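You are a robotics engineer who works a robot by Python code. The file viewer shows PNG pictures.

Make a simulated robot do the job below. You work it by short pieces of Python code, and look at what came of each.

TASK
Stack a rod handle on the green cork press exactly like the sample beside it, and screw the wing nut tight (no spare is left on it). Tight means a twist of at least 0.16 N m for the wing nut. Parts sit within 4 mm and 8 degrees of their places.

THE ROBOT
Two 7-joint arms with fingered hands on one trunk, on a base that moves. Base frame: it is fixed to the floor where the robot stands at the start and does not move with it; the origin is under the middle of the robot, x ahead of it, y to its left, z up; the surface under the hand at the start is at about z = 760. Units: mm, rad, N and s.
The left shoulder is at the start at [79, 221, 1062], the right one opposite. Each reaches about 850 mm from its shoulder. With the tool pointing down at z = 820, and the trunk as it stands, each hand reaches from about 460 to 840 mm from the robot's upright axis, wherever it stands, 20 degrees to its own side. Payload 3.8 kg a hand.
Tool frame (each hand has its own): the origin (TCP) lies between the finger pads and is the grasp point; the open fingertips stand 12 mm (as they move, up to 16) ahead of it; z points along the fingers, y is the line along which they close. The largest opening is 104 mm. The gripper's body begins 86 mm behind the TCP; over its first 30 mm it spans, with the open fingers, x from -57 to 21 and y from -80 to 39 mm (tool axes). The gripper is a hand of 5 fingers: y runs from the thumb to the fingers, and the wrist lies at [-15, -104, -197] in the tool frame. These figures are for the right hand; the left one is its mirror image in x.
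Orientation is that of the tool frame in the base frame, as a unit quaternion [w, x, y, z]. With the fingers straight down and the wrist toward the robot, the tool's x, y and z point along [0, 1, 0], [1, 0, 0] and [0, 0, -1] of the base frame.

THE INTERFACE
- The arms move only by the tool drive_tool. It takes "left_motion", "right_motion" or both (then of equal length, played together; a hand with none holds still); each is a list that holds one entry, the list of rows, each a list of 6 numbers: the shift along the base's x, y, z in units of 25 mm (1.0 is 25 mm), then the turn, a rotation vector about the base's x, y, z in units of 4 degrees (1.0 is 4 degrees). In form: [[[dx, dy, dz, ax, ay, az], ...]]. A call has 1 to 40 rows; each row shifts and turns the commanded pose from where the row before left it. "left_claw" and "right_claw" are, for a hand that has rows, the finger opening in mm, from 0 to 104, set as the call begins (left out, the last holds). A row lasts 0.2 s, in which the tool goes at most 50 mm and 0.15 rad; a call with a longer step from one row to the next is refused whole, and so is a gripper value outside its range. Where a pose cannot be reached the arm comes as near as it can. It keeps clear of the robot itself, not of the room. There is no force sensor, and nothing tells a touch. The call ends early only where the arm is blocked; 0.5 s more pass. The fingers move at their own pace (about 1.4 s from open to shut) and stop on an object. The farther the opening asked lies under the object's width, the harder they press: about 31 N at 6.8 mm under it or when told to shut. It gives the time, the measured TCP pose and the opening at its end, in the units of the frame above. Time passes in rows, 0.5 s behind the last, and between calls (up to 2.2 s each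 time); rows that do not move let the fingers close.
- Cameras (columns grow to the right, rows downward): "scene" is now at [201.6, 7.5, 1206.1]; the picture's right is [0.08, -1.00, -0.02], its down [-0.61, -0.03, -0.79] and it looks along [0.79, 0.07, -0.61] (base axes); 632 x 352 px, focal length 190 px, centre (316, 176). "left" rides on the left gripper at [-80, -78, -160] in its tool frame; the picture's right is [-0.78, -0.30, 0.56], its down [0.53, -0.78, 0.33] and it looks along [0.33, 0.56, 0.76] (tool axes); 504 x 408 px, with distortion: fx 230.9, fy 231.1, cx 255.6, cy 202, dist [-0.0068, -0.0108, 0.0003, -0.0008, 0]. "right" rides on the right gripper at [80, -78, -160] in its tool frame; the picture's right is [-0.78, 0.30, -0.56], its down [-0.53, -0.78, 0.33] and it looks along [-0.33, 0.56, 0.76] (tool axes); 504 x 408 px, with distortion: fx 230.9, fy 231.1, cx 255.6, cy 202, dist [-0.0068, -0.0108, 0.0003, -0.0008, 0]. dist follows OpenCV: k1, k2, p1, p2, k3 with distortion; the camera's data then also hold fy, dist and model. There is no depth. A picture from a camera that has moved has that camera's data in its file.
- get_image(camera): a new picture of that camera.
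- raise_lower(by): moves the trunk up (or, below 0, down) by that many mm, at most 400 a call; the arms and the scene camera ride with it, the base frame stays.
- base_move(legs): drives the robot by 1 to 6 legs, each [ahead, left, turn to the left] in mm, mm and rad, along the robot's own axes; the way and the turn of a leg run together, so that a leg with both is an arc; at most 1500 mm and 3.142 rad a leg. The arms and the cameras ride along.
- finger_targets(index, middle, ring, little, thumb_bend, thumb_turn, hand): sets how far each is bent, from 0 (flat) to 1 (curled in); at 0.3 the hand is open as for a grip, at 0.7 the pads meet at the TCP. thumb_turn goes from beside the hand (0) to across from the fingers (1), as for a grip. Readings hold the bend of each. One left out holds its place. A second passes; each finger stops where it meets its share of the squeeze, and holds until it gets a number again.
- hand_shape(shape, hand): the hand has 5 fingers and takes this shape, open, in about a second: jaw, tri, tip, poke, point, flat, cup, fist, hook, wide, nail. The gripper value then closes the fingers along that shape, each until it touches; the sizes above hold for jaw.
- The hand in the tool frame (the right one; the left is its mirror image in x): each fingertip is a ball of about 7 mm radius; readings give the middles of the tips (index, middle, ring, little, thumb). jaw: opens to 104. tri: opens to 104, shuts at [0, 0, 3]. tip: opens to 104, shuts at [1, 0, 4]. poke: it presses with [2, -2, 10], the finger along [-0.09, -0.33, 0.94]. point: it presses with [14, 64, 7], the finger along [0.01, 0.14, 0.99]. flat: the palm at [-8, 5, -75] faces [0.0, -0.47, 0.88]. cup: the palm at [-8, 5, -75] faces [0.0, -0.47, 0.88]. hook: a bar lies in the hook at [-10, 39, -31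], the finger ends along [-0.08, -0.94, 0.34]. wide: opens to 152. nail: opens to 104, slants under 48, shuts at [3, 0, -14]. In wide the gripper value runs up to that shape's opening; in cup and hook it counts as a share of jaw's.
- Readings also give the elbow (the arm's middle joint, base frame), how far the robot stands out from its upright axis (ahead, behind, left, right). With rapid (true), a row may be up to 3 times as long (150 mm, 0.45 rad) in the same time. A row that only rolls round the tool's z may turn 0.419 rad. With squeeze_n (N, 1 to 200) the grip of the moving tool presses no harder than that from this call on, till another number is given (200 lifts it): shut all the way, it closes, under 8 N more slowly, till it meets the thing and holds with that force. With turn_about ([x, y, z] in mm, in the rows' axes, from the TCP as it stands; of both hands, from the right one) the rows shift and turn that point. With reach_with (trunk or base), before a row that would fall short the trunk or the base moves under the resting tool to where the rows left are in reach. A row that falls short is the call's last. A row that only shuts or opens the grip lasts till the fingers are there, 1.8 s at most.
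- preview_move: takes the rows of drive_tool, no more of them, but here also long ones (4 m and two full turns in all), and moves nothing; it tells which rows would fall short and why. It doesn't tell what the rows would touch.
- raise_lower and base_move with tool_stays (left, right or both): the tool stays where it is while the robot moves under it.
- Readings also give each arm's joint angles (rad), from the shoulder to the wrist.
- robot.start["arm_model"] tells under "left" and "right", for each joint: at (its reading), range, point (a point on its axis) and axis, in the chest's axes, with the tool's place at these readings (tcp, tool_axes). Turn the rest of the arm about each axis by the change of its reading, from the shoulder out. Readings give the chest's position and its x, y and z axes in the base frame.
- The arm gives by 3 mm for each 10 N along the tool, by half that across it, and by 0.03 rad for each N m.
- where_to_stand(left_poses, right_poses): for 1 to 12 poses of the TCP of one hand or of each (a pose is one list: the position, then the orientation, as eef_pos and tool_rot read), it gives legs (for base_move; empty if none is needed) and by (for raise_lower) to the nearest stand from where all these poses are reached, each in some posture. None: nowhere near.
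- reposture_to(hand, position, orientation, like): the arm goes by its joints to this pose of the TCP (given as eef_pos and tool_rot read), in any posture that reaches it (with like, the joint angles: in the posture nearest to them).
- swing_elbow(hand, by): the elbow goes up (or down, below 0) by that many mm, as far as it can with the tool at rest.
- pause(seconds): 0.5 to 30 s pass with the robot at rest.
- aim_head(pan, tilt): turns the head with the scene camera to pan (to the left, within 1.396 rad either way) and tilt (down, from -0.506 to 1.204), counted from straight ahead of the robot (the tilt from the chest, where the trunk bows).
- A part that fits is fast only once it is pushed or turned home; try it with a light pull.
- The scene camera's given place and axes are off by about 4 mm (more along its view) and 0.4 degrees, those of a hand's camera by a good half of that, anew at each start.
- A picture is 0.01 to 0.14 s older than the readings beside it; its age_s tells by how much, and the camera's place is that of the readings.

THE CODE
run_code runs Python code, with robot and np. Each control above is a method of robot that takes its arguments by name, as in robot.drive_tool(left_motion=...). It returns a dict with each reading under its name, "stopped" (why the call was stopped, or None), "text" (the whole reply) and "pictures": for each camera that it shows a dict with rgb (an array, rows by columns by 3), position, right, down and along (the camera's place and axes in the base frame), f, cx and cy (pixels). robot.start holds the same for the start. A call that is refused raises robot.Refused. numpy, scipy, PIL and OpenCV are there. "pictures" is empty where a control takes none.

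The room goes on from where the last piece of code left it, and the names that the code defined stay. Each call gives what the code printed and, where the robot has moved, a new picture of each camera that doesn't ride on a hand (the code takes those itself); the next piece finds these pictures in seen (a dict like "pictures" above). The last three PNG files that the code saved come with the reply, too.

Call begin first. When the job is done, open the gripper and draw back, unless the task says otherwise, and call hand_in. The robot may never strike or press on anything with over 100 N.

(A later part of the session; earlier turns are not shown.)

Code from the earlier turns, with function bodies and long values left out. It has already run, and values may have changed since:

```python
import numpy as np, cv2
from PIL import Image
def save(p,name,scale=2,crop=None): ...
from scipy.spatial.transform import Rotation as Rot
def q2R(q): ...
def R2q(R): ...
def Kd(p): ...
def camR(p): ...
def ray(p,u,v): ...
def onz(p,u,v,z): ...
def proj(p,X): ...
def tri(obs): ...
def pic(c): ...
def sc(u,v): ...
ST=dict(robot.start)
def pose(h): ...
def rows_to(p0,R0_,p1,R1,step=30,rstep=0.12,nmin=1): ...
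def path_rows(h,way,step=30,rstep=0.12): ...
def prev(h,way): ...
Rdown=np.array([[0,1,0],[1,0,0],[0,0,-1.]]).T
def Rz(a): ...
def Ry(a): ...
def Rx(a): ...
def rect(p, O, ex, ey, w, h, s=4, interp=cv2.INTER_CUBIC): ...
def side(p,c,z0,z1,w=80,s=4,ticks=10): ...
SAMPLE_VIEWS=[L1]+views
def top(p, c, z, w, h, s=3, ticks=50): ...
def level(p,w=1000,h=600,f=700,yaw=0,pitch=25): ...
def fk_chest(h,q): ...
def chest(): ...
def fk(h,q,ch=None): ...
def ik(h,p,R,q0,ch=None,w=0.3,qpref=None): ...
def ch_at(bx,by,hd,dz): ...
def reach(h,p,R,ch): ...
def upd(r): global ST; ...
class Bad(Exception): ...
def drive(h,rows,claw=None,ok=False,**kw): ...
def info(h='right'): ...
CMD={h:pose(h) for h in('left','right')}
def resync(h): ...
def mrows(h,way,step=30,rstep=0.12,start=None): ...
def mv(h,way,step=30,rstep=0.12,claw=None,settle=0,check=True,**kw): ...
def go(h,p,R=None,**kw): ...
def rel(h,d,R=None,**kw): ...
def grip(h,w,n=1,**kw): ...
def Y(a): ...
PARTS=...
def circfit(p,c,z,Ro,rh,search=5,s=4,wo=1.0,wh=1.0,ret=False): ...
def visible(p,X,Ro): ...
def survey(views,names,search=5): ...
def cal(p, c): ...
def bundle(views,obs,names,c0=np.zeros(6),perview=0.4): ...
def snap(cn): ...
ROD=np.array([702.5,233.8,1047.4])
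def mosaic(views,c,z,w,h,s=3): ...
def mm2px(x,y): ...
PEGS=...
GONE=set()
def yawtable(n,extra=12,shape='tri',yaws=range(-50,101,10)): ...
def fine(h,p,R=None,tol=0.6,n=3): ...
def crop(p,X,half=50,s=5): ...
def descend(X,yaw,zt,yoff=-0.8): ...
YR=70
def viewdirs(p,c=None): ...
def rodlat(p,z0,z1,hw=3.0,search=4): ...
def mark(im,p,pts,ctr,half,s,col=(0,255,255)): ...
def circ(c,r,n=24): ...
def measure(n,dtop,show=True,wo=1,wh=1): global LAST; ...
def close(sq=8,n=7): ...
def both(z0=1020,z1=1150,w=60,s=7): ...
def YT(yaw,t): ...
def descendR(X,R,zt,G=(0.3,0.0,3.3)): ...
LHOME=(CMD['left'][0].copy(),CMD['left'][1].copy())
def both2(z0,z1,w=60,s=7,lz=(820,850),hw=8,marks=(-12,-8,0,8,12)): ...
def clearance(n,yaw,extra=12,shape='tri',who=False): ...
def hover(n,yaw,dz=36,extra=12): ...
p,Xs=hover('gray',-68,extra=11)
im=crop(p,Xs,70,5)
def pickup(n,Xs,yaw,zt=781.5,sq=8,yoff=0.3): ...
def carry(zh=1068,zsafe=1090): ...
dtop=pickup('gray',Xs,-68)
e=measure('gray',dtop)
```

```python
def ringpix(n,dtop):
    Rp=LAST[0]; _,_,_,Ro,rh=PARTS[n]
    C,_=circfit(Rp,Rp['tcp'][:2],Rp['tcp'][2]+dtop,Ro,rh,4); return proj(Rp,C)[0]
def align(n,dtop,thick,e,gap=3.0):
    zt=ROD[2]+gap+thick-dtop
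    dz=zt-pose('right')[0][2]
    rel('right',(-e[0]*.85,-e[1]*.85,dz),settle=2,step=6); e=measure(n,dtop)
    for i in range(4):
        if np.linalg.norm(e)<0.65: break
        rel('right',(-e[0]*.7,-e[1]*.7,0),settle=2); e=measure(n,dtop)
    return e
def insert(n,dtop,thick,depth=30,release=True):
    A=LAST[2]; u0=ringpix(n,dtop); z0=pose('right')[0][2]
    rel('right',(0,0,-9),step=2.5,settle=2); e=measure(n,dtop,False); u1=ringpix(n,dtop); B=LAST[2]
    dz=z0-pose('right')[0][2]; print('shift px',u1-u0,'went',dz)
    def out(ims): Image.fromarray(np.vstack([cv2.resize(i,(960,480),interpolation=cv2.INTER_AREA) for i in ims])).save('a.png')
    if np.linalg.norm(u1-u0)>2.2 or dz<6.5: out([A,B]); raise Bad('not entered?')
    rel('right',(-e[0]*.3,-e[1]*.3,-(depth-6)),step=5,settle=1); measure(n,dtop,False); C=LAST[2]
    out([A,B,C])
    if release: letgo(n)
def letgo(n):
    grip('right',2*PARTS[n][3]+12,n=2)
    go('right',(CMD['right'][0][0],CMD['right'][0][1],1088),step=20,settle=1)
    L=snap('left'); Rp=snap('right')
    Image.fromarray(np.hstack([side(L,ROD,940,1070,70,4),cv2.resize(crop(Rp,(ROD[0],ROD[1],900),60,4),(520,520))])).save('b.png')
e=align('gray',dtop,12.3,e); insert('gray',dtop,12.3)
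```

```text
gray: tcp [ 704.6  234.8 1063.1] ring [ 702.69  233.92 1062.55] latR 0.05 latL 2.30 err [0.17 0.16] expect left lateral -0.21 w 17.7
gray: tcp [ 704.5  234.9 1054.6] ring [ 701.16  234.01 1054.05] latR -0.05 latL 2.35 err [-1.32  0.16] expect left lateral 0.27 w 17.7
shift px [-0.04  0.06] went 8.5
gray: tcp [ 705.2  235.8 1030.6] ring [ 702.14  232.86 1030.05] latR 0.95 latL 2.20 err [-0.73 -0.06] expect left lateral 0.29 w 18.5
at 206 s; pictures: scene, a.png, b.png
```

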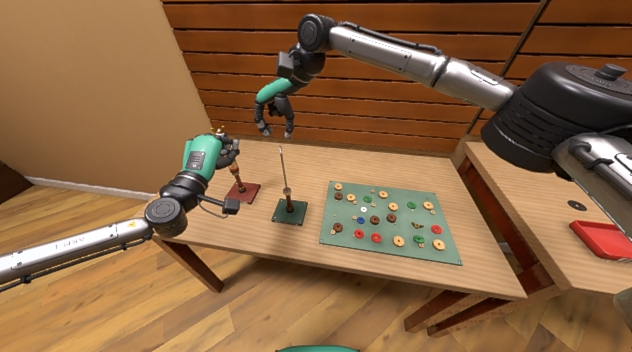

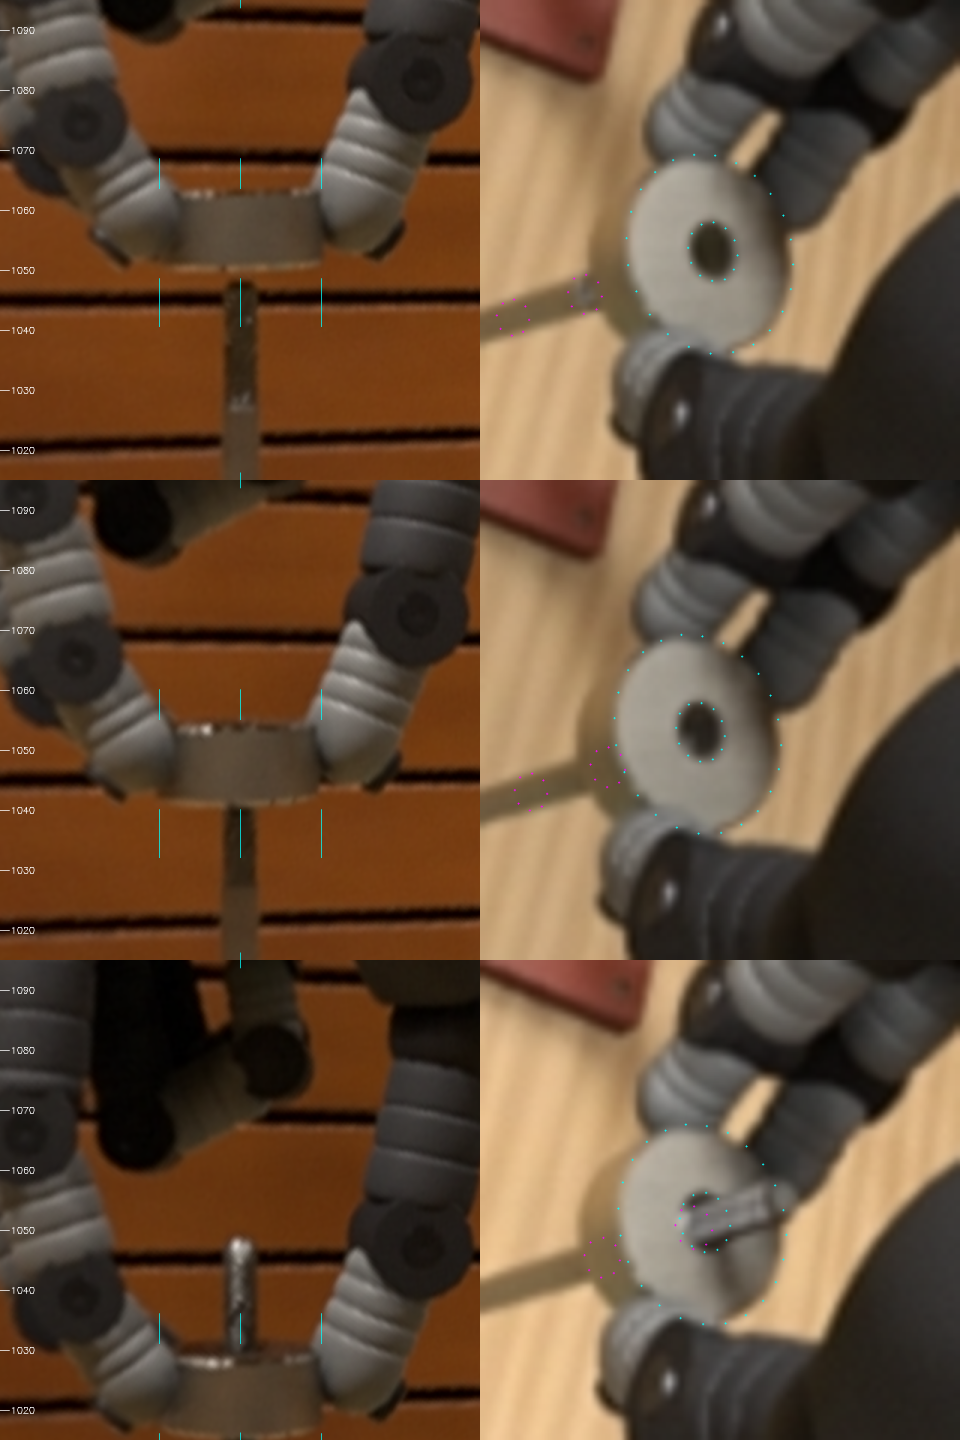

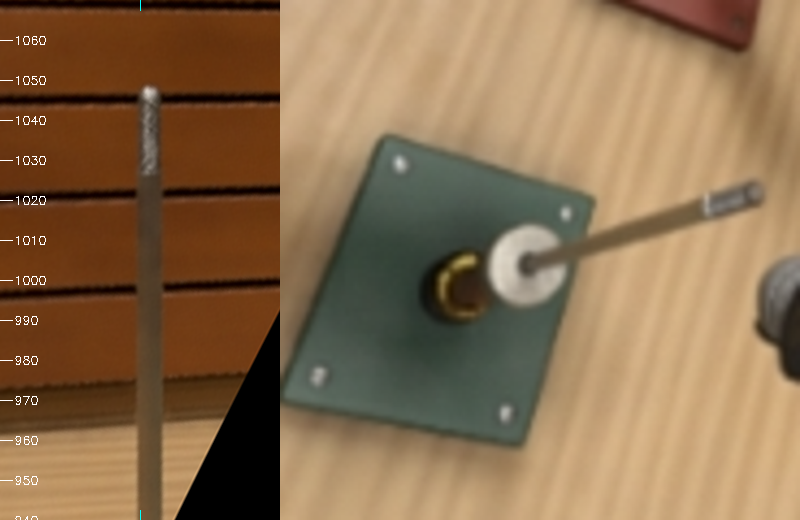

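```python
def bestyaw(n,extra=11,shape='tri',lo=-30,hi=80):
    return max((min(clearance(n,a,extra,shape),7)-abs(a-40)*0.02,a) for a in range(lo,hi+1,5))[1]
def stageA(n,yaw=None,zt=781.5,extra=11,sq=8,wmin=16):
    global dtop,e
    if yaw is None: yaw=bestyaw(n,extra)
    print(n,'yaw',yaw,'clear',clearance(n,yaw,extra,who=True))
    p,Xs=hover(n,yaw,extra=extra)
    if np.linalg.norm(Xs[:2]-np.array(PARTS[n][:2]))>2.6:
        Image.fromarray(crop(p,Xs,70,5)).save('a.png'); raise Bad('moved?')
    dtop=pickup(n,Xs,yaw,zt,sq)
    if ST['right_width']<wmin: raise Bad('lost?')
    GONE.add(n); carry(); e=measure(n,dtop)
    if ST['right_width']<wmin: raise Bad('lost?')
def stageB(n,thick,**kw):
    global e
    if np.linalg.norm(e)>4.5: raise Bad('large err')
    e=align(n,dtop,thick,e); insert(n,dtop,thick,**kw)
stageA('brown2'); stageB('brown2',13)
```

```text
brown2 yaw 40 clear (np.float64(12.28913611141266), 'peg')
brown2 seen [630.78  68.59 782.13] was [629.8   68.75 782.13] tcp [629.6  68.6 816.9] 39.5
target [630.52  68.86 781.5 ] at [630.3  69.8 782.3] cmd-meas [-0.57 -0.54  0.33]
closed 25.5 [[8.7, 17.6, 3.6], [-8.8, 18.7, 3.2], [0.2, -21.9, 2.9]] [630.2  69.7 781.9]
lifted 25.5 dtop 0.23
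brown2: tcp [ 703.9  233.5 1067.1] ring [ 701.53  231.35 1067.33] latR 1.15 latL 2.70 err [-1.43 -1.4 ] expect left lateral 1.78 w 23.2
brown2: tcp [ 705.7  235.1 1063.5] ring [ 706.08  234.58 1063.73] latR -0.10 latL 2.40 err [3.61 0.69] expect left lateral -1.82 w 23.2
brown2: tcp [ 702.7  233.9 1063.7] ring [ 700.63  234.48 1063.93] latR -1.05 latL 2.40 err [-1.48 -0.29] expect left lateral 0.75 w 23.1
brown2: tcp [ 703.   233.8 1063.3] ring [ 702.17  232.38 1063.53] latR 0.95 latL 2.20 err [-0.71 -0.55] expect left lateral 0.75 w 24.0
brown2: tcp [ 703.5  234.7 1064.2] ring [ 703.12  232.69 1064.43] latR 1.20 latL 2.55 err [ 0.14 -0.01] expect left lateral -0.04 w 24.0
brown2: tcp [ 703.4  234.4 1055.5] ring [ 703.27  232.48 1055.73] latR 1.80 latL 2.20 err [0.06 0.33] expect left lateral -0.33 w 24.7
shift px [-0.08 -0.09] went 8.700000000000045
brown2: tcp [ 704.1  234.4 1030.8] ring [ 703.22  234.54 1031.03] latR 0.65 latL 2.30 err [0.47 1.34] expect left lateral -1.42 w 24.7
at 229 s; pictures: scene, p.png, a.png, b.png
```

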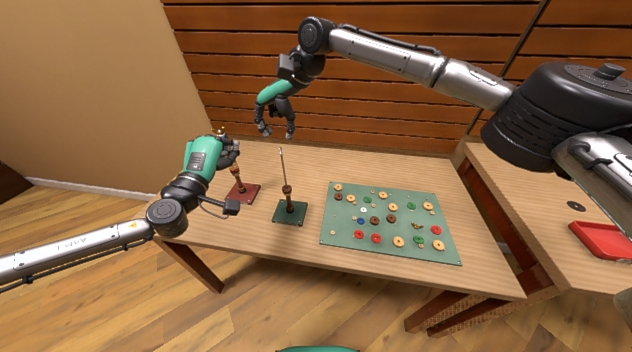

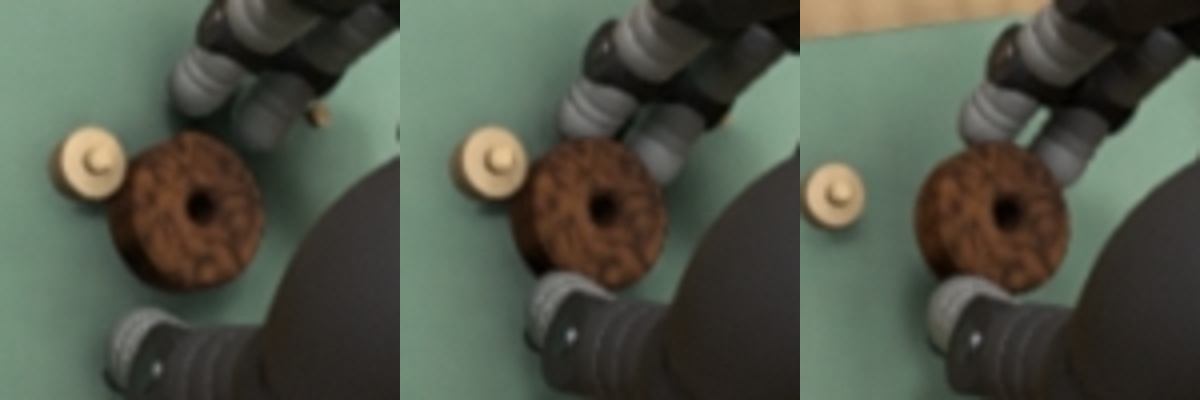

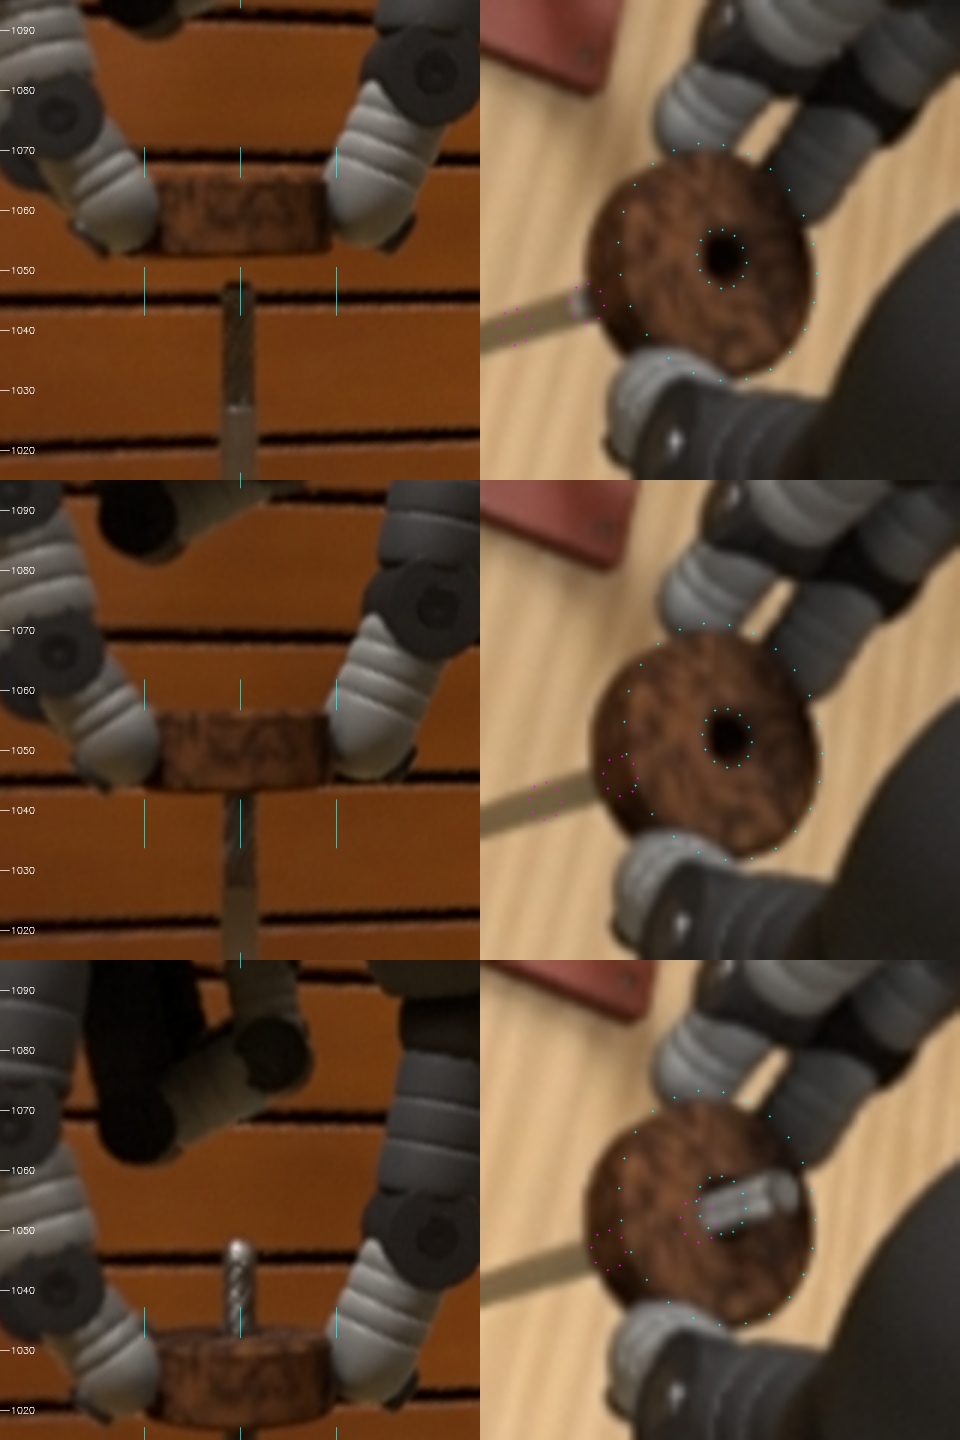

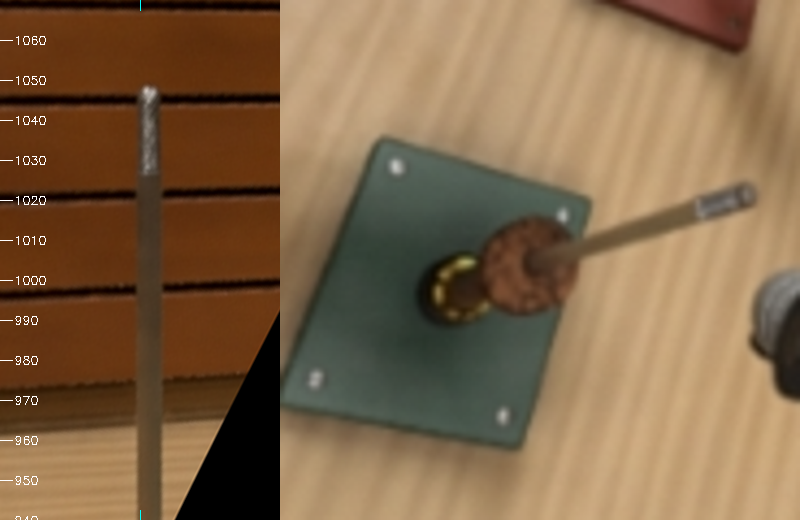

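```python
def align(n,dtop,thick,e,gap=3.0):
    zt=ROD[2]+gap+thick-dtop
    dz=zt-pose('right')[0][2]
    rel('right',(-e[0]*.65,-e[1]*.65,dz),settle=2,step=6); e=measure(n,dtop)
    for i in range(5):
        if np.linalg.norm(e)<0.9: break
        rel('right',(-e[0]*.55,-e[1]*.55,0),settle=2); e=measure(n,dtop)
    return e
stageA('red2',zt=782.3)
```

```text
red2 yaw 25 clear (np.float64(7.0244799117520245), 'red1')
red2 seen [590.03 -47.17 782.27] was [590.65 -47.79 782.27] tcp [591.  -48.1 817.9] 42.0
target [590.61 -47.35 782.3 ] at [592.5 -48.3 781.6] cmd-meas [-0.82  0.9   1.57]
closed 20.8 [[9.3, 16.6, 4.8], [-8.0, 17.9, 4.0], [0.4, -20.4, 2.7]] [592.1 -48.1 782.7]
lifted 20.8 dtop -0.43
red2: tcp [ 704.6  233.3 1067.3] ring [ 703.16  232.11 1066.87] latR -0.70 latL 2.65 err [ 0.93 -2.33] expect left lateral 1.91 w 20.8
at 242 s; pictures: scene, p.png, a.png
```

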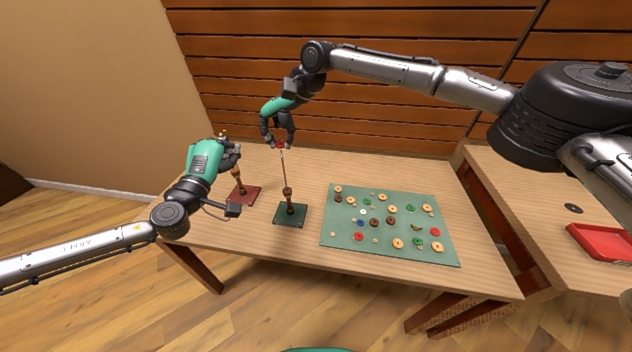

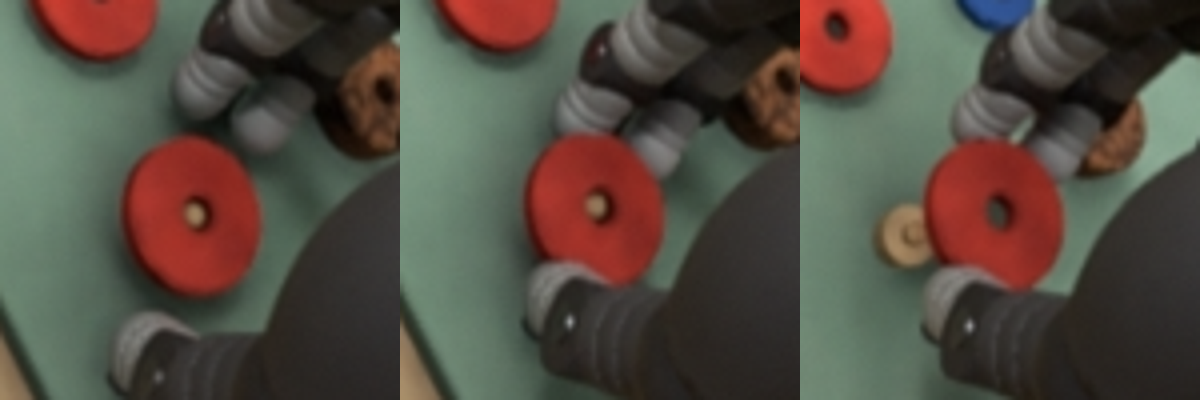

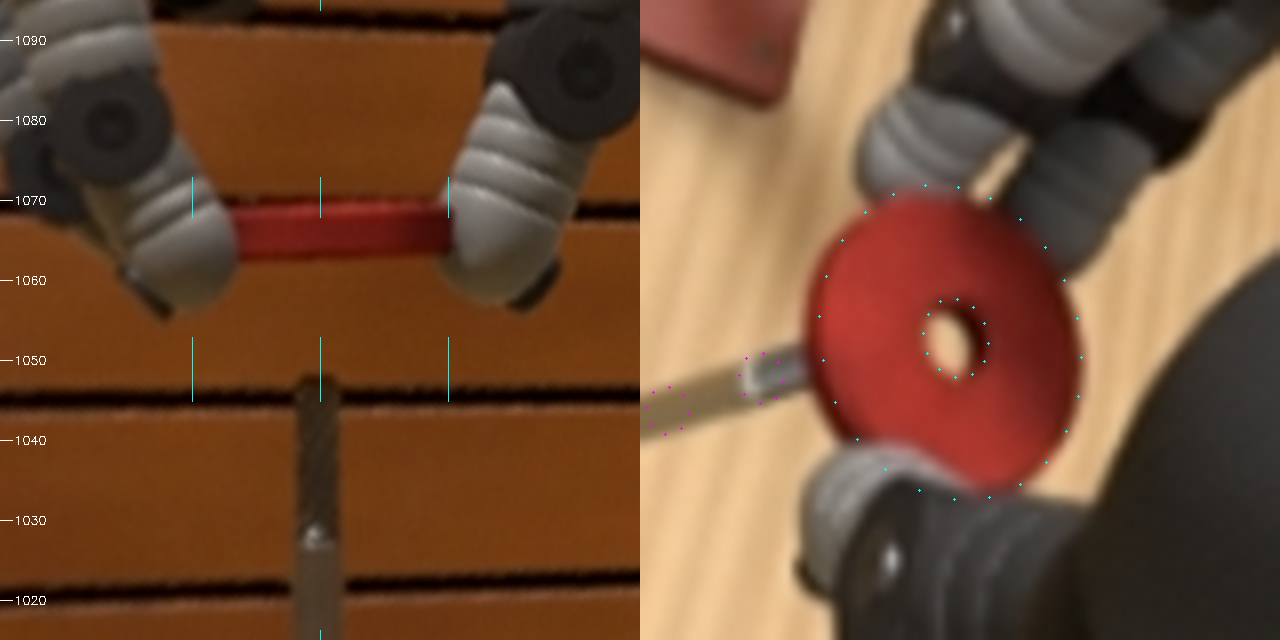

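```python
dtop=0.1; PEGS.append((590.5,-48,7))
stageB('red2',6.5,depth=28)
import shutil; shutil.copy('a.png','c.png')
stageA('tan5'); stageB('tan5',13); PEGS.append((579,-115,2.5))
Image.open('c.png').resize((640,960)).save('c.png'); Image.open('a.png').resize((640,960)).save('a.png'); Image.open('b.png').save('b.png')
```

```text
red2: tcp [ 703.4  233.4 1057.5] ring [ 701.96  232.29 1057.6 ] latR 0.20 latL 2.40 err [-0.61 -1.33] expect left lateral 1.45 w 20.8
red2: tcp [ 703.5  236.2 1056.4] ring [ 702.31  233.86 1056.5 ] latR -0.20 latL 2.40 err [-0.11 -0.12] expect left lateral 0.15 w 21.9
red2: tcp [ 705.5  236.3 1047.7] ring [ 703.59  234.42 1047.8 ] latR -0.45 latL 2.45 err [1.26 0.21] expect left lateral -0.60 w 22.4
shift px [0.32 0.13] went 8.700000000000045
red2: tcp [ 703.4  236.1 1026. ] ring [ 703.27  235.08 1026.1 ] latR -0.30 latL 2.55 err [0.89 1.  ] expect left lateral -1.23 w 22.5
tan5 yaw 40 clear (np.float64(26.583488734591), 'peg')
tan5 seen [ 579.74 -114.58  782.07] was [ 578.94 -114.7   782.07] tcp [ 578.4 -114.4  816.9] 43.6
target [ 579.57 -114.45  781.5 ] at [ 580.5 -116.   782.2] cmd-meas [-1.61  1.11  0.57]
closed 24.0 [[9.0, 21.0, 3.9], [-9.3, 18.8, 4.7], [0.6, -19.2, 2.2]] [ 580.3 -116.1  782.2]
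lifted 24.0 dtop -0.13
tan5: tcp [ 703.9  233.  1067.5] ring [ 703.1   234.73 1067.37] latR 0.80 latL 2.20 err [0.29 1.67] expect left lateral -1.67 w 24.4
tan5: tcp [ 704.   232.8 1062.6] ring [ 702.73  233.38 1062.47] latR 0.05 latL 2.55 err [ 0.21 -0.37] expect left lateral 0.28 w 24.7
tan5: tcp [ 704.8  232.4 1054.1] ring [ 701.92  233.24 1053.97] latR -0.45 latL 2.35 err [-0.4  -0.98] expect left lateral 1.05 w 25.2
shift px [0.16 0.02] went 8.5
tan5: tcp [ 702.6  232.5 1030.1] ring [ 703.87  233.81 1029.97] latR 0.60 latL 2.45 err [1.13 0.56] expect left lateral -0.90 w 25.2
at 272 s; pictures: scene, c.png, a.png, b.png
```

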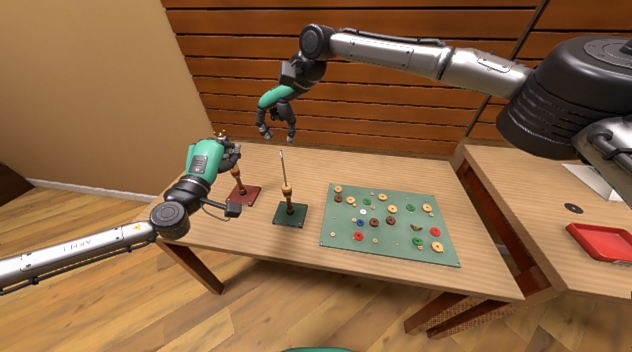

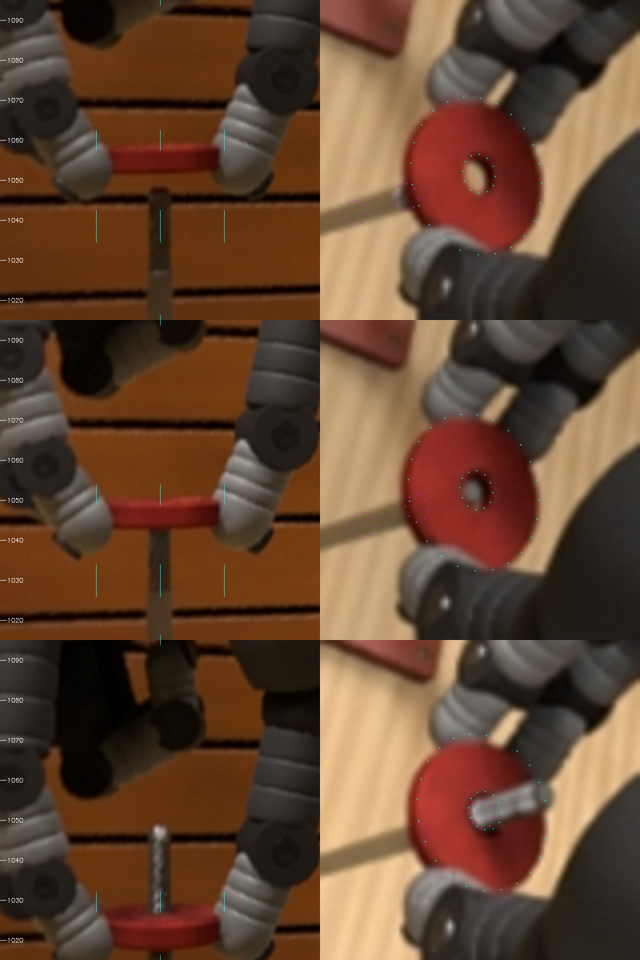

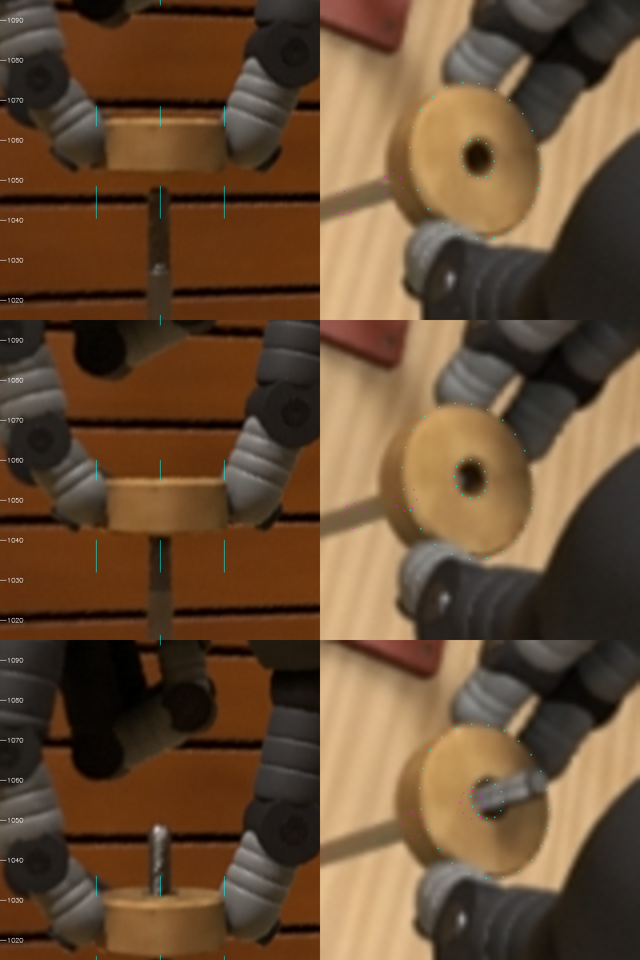

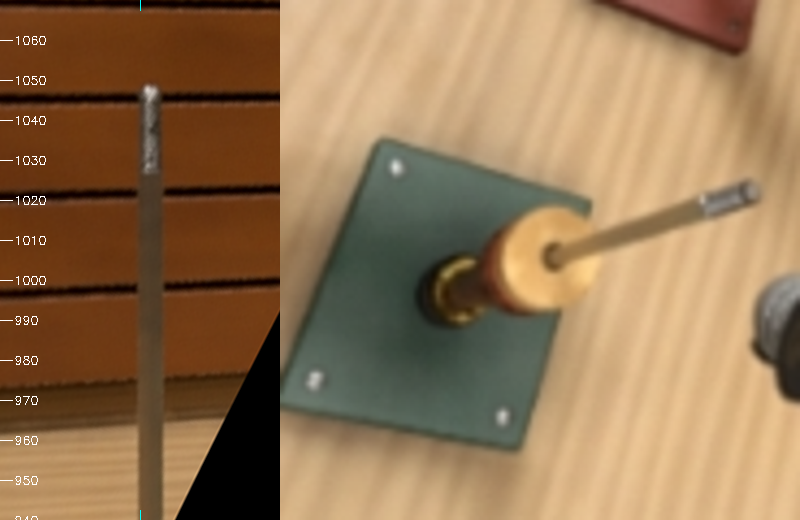

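```python
print(ST['right_joint angles'],ST['right_elbow'])
def elbow(zt=1200):
    z=ST['right_elbow'][2]
    if abs(z-zt)>25:
        upd(robot.swing_elbow(hand='right',by=float(zt-z))); print('elbow',ST['right_elbow'],ST['right_joint angles'],pose('right')[0],CMD['right'][0])
go('right',(695,150,1090),Y(YR),step=30); elbow()
stageA('tan4'); stageB('tan4',13); PEGS.append((713,-138,2.5))
def inspect(z=905):
    go('left',(690,360,z),step=35,settle=1); L=snap('left'); go('left',LHOME[0],LHOME[1],step=35,settle=1)
    Image.fromarray(np.hstack([side(L,ROD,z-70,z+110,70,4),side(SAMPLE_VIEWS[2 if z>900 else 3],(791,428),z-70,z+110,70,4)])).save('b.png')
Image.open('a.png').resize((640,960)).save('a.png'); inspect()
```

```text
[1.897, 0.257, -1.648, 1.253, 1.946, -0.997, -0.269] [478.0, -129.7, 1261.8]
elbow [470.1, -194.1, 1204.1] [1.684, 0.494, -1.316, 1.454, 1.719, -1.21, -0.271] [ 696.5  148.8 1091.2] [ 695.  150. 1090.]
tan4 yaw 40 clear (np.float64(7.57721897179276), 'tan3')
tan4 seen [ 712.08 -138.14  781.59] was [ 713.14 -137.94  781.59] tcp [ 713.6 -137.8  816.5] 41.9
target [ 712.84 -137.85  781.5 ] at [ 713.9 -140.1  782.3] cmd-meas [-1.38  1.86 -0.31]
closed 25.8 [[9.4, 19.8, 4.0], [-9.1, 20.4, 4.3], [0.5, -21.0, 2.9]] [ 713.8 -140.   782.1]
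lifted 25.8 dtop -0.51
tan4: tcp [ 703.7  233.5 1067.9] ring [ 702.83  233.02 1067.39] latR 0.40 latL 2.05 err [ 0.16 -0.42] expect left lateral 0.34 w 24.4
tan4: tcp [ 704.3  233.4 1063.1] ring [ 701.71  232.67 1062.59] latR 0.35 latL 2.30 err [-0.93 -0.81] expect left lateral 1.07 w 24.4
tan4: tcp [ 703.6  234.  1063.8] ring [ 703.17  233.59 1063.29] latR 0.90 latL 2.35 err [0.31 0.61] expect left lateral -0.68 w 24.4
tan4: tcp [ 703.2  233.4 1055.1] ring [ 702.45  233.99 1054.59] latR 0.35 latL 2.45 err [-0.19  0.51] expect left lateral -0.42 w 24.6
shift px [ 0.03 -0.1 ] went 8.700000000000045
tan4: tcp [ 703.4  233.6 1031.5] ring [ 703.59  234.42 1030.99] latR 0.05 latL 2.45 err [1.07 0.66] expect left lateral -0.97 w 24.7
at 297 s; pictures: scene, p.png, a.png, b.png
```

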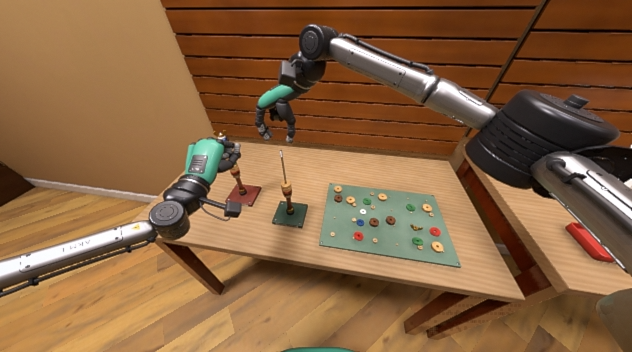

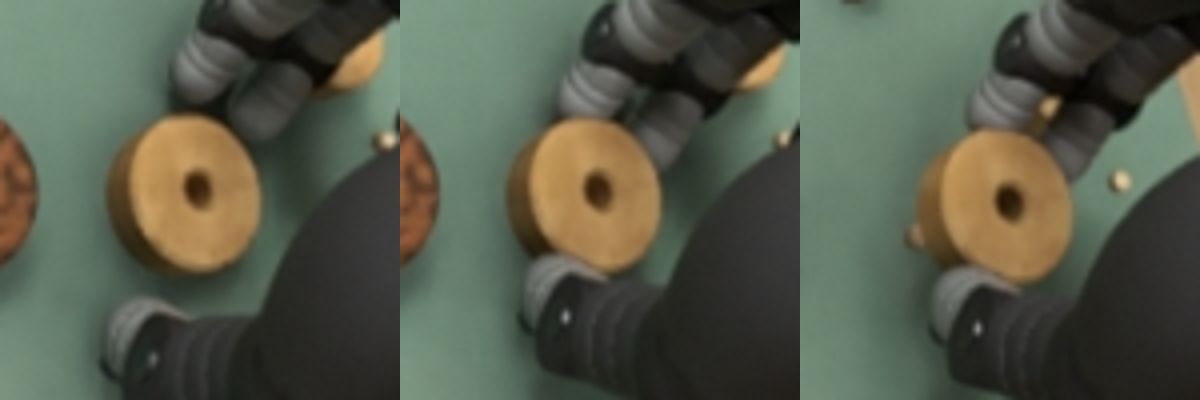

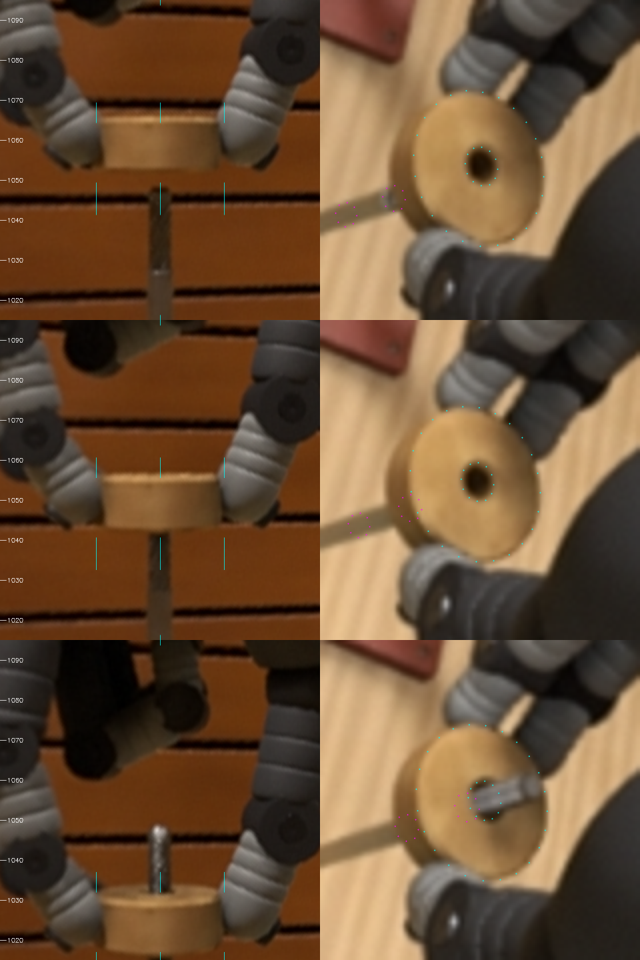

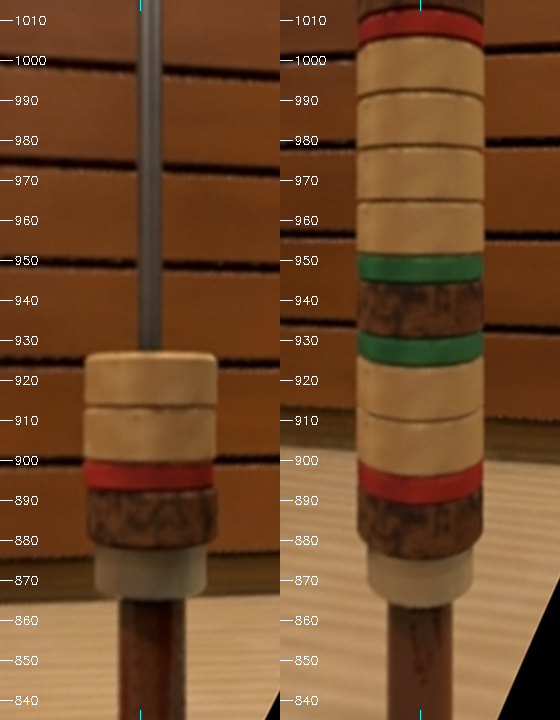

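```python
def descend(X,yaw,zt,yoff=-0.8):
    R=Y(yaw); T=np.array([X[0],X[1],zt])+R@np.array([0,yoff,0])
    off=CMD['right'][0]-pose('right')[0]
    go('right',T+off+[0,0,12],R,step=15,settle=1)
    off=0.5*off+0.5*(CMD['right'][0]-pose('right')[0])
    go('right',T+off+[0,0,3],R,step=6,settle=1)
    off=0.4*off+0.6*(CMD['right'][0]-pose('right')[0])
    go('right',T+off,R,step=3,settle=1)
    print('target',T,'at',pose('right')[0],'cmd-meas',CMD['right'][0]-pose('right')[0])
    return T
go('right',(695,150,1090),Y(YR),step=30); elbow()
n='green2'; yaw=bestyaw(n); print(yaw,clearance(n,yaw,11,who=True))
p,Xs=hover(n,yaw,extra=11); dtop=pickup(n,Xs,yaw,zt=780.0,sq=8)
```

```text
40 (np.float64(11.337350631180954), 'peg')
green2 seen [ 723.85 -210.83  776.  ] was [ 723.51 -211.22  776.  ] tcp [ 723.6 -211.9  810.8] 41.3
target [ 723.91 -210.84  780.  ] at [ 723.9 -210.8  782.6] cmd-meas [ 0.04  0.83 -2.62]
closed 24.7 [[9.2, 17.3, 4.9], [-8.6, 18.0, 4.1], [0.8, -21.1, 3.4]] [ 723.4 -210.8  782.7]
lifted 6.0 dtop -6.7
at 308 s; pictures: scene, p.png
```

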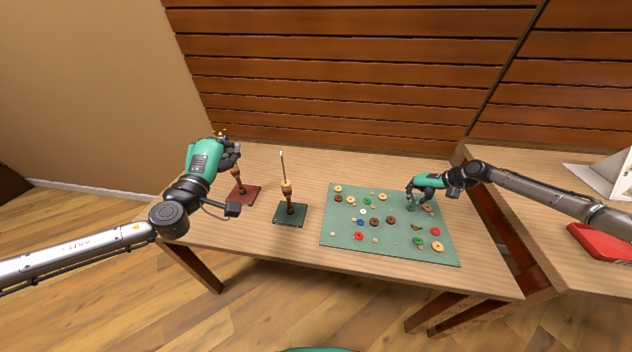

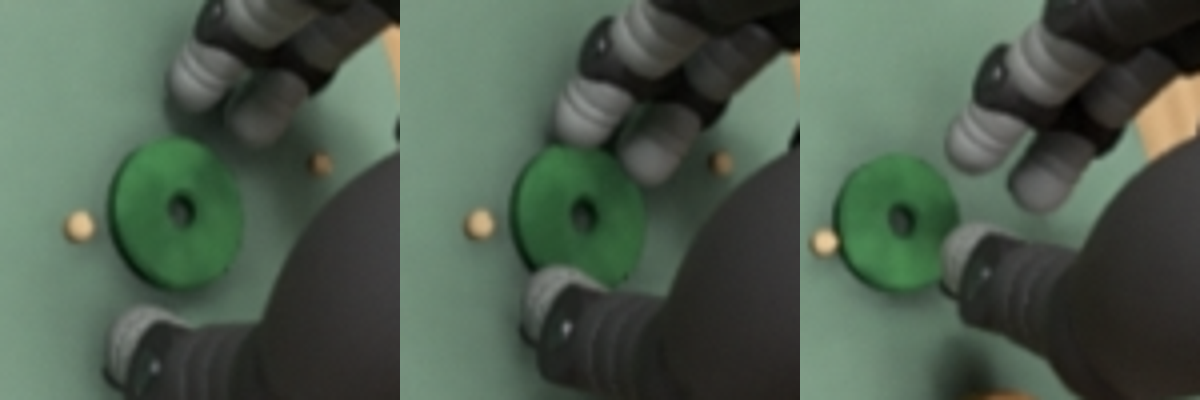

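```python
grip('right',42)
carry(1075)
upd(robot.hand_shape(shape='nail',hand='right'))
ims=[]
for w in(44,30,18):
    grip('right',w,n=3); L=snap('left'); print(w,ST['right_width'],ST['right_fingertips'],pose('right')[0]); ims.append(side(L,ROD,1035,1135,100,5))
Image.fromarray(np.hstack(ims)).save('a.png')
```

```text
44 43.7 [[0.6, 29.0, -13.7], [-9.7, -3.7, -47.1], [-25.2, -6.8, -55.2], [-35.9, -8.0, -60.4], [0.8, -29.8, -14.6]] [ 703.   233.5 1074.7]
30 30.6 [[2.3, 21.9, -14.0], [-9.7, -3.7, -47.1], [-25.2, -6.8, -56.2], [-35.6, -8.0, -62.3], [2.6, -23.0, -14.9]] [ 703.   233.4 1074.7]
18 18.8 [[3.0, 16.1, -14.1], [-9.7, -3.7, -47.1], [-25.4, -6.4, -54.9], [-35.6, -8.0, -62.3], [3.7, -17.2, -15.2]] [ 703.   233.4 1074.7]
at 319 s; pictures: scene, a.png
```

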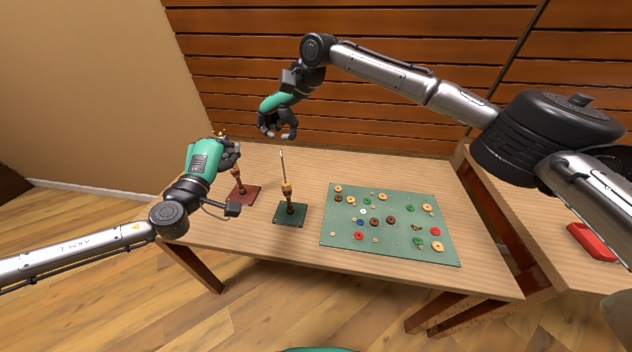

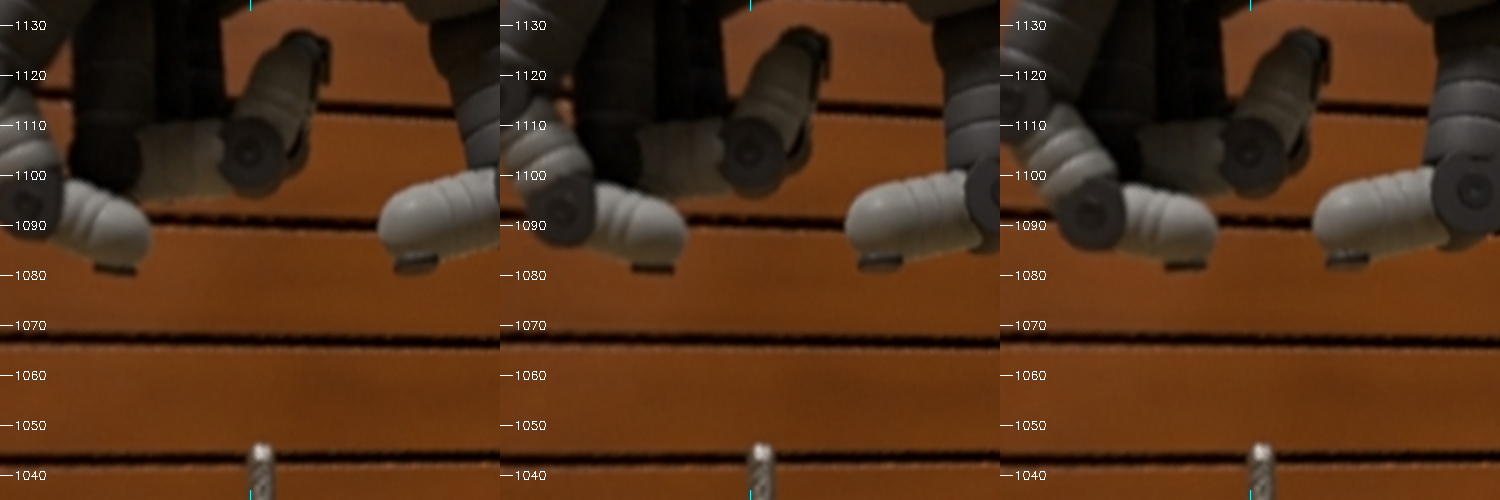

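```python
def clearN(n,yaw,extra=10):
    x,y,z,Ro,rh=PARTS[n]; R=Y(yaw)
    obs_=[(a,b,r_,'peg') for a,b,r_ in PEGS]+[(v[0],v[1],v[3] if m!='nut' else 19,m) for m,v in PARTS.items() if m!=n and m not in GONE]
    cl=(1e9,'')
    for t in np.linspace(Ro+7,Ro+extra/2+7+26,8):
        for sg in(1,-1):
            P=np.array([x,y,0])+R@np.array([0,sg*t,0]); cl=min(cl,min((round(np.hypot(P[0]-u,P[1]-v)-rr-9,1),m) for u,v,rr,m in obs_))
    return cl
print([(a,clearN('green2',a)[0]) for a in range(-40,90,10)])
def hoverN(n,yaw,extra=11,search=4):
    x,y,z,Ro,rh=PARTS[n]; p0=CMD['right'][0]; way=[]
    if p0[1]>160: way+=[((p0[0],p0[1],max(p0[2],1085)),None)]
    if p0[1]>100: way+=[((680,70,1085),Y(55))]
    if yaw<0 and p0[2]>950: way+=[((x*.5+330,min(y,-40),980),Y(10))]
    if p0[2]>880 or np.hypot(p0[0]-x,p0[1]-y)>15: way+=[((x,y,860),Y(yaw))]
    way+=[((x,y,z+12),Y(yaw),20)]
    mv('right',way,step=45,rstep=.14,settle=2,claw=2*Ro+extra)
    p=snap('right'); X,s_=circfit(p,(x,y),z,Ro,rh,search); print(n,'seen',X,'was',np.array(PARTS[n][:3]),'tcp',p['tcp'],ST['right_width'])
    im=crop(p,X,60,5); mark(im,p,np.vstack([circ(X,Ro),circ(X,rh,10)]),X,60,5); Image.fromarray(im).save('a.png')
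    return p,X
p,Xs=hoverN('green2',42,search=7)
```

```text
[(-40, np.float64(-3.0)), (-30, np.float64(-7.0)), (-20, np.float64(-10.1)), (-10, np.float64(-7.3)), (0, np.float64(-8.3)), (10, np.float64(-1.1)), (20, np.float64(4.7)), (30, np.float64(8.5)), (40, np.float64(11.2)), (50, np.float64(3.4)), (60, np.float64(-2.7)), (70, np.float64(-11.9)), (80, np.float64(-21.2))]
green2 seen [ 718.39 -208.1   776.  ] was [ 723.51 -211.22  776.  ] tcp [ 721.2 -212.6  788.2] 42.9
at 324 s; pictures: scene, a.png
```

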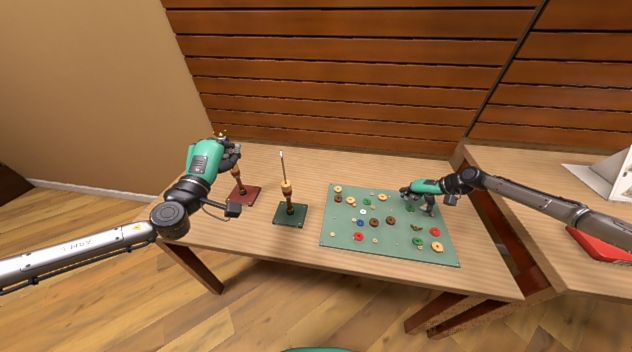

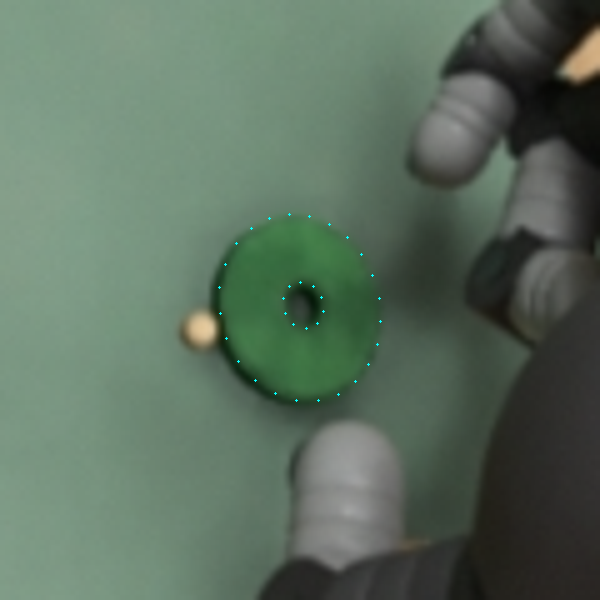

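```python
PARTS['green2'][:2]=list(Xs[:2])
def pickN(n,X,yaw,zt=762.3,sq=5,gx=2.2,lift=16):
    R=Y(yaw); T=np.array([X[0],X[1],zt])-R@np.array([gx,-0.3,0])
    off=CMD['right'][0]-pose('right')[0]
    go('right',T+off+[0,0,14],R,step=12,settle=1)
    off=0.5*off+0.5*(CMD['right'][0]-pose('right')[0])
    go('right',T+off+[0,0,4],R,step=5,settle=1)
    off=0.4*off+0.6*(CMD['right'][0]-pose('right')[0])
    go('right',T+off,R,step=2,settle=1)
    print('target',T,'at',pose('right')[0],'cmd-meas',CMD['right'][0]-pose('right')[0])
    p1=snap('right'); grip('right',0,n=1,squeeze_n=sq); drive('right',[[0]*6]*8)
    print('closed',ST['right_width'],[ST['right_fingertips'][i] for i in(0,4)],pose('right')[0]); p2=snap('right'); dtop=PARTS[n][2]-p2['tcp'][2]
    rel('right',(0,0,lift),step=8,settle=1); print('lifted',ST['right_width'],'dtop',dtop); p3=snap('right')
    upd(robot.pause(seconds=3)); print('held',ST['right_width'],[ST['right_fingertips'][i] for i in(0,4)]); p4=snap('right')
    Image.fromarray(np.hstack([crop(q,q['tcp']+[0,0,12],45,4) for q in (p1,p2,p3,p4)])).save('p.png')
    return dtop
dtop=pickN('green2',Xs,45)
```

```text
target [ 720.16 -209.44  762.3 ] at [ 721.  -207.8  763.6] cmd-meas [ 1.27 -0.84 -0.78]
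closed 27.7 [[2.1, 20.0, -13.7], [2.1, -22.5, -14.8]] [ 720.8 -208.2  763.6]
lifted 27.2 dtop 12.404257404360692
held 27.3 [[2.1, 20.0, -13.7], [0.7, -22.5, -14.3]]
at 333 s; pictures: scene, p.png
```

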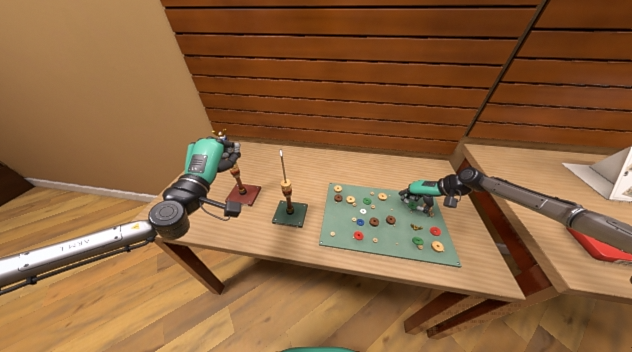

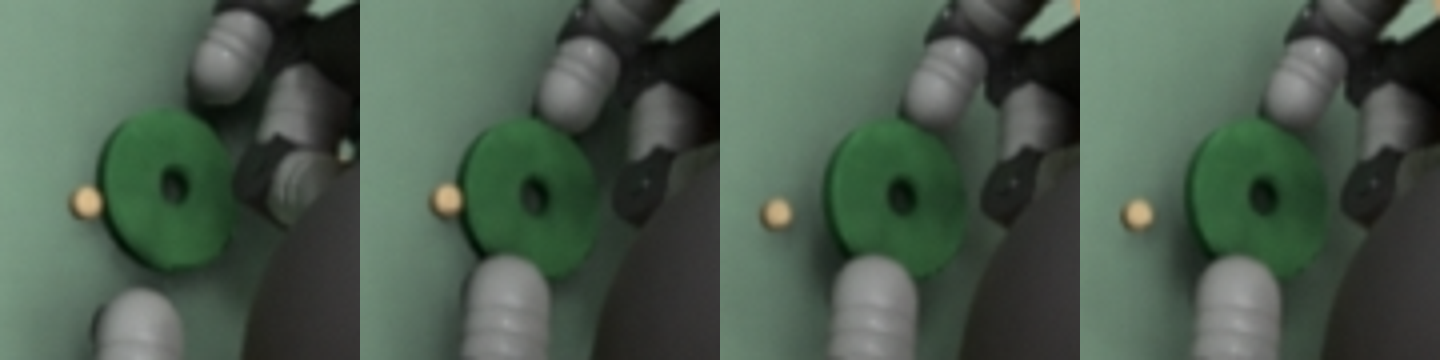

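```python
GONE.add('green2')
carry(1050,1075); e=measure('green2',dtop)
```

```text
green2: tcp [ 702.   233.  1050.1] ring [ 699.41  232.24 1062.5 ] latR -0.20 latL 1.95 err [-3.01 -1.75] expect left lateral 2.62 w 27.3
at 338 s; pictures: scene, a.png
```

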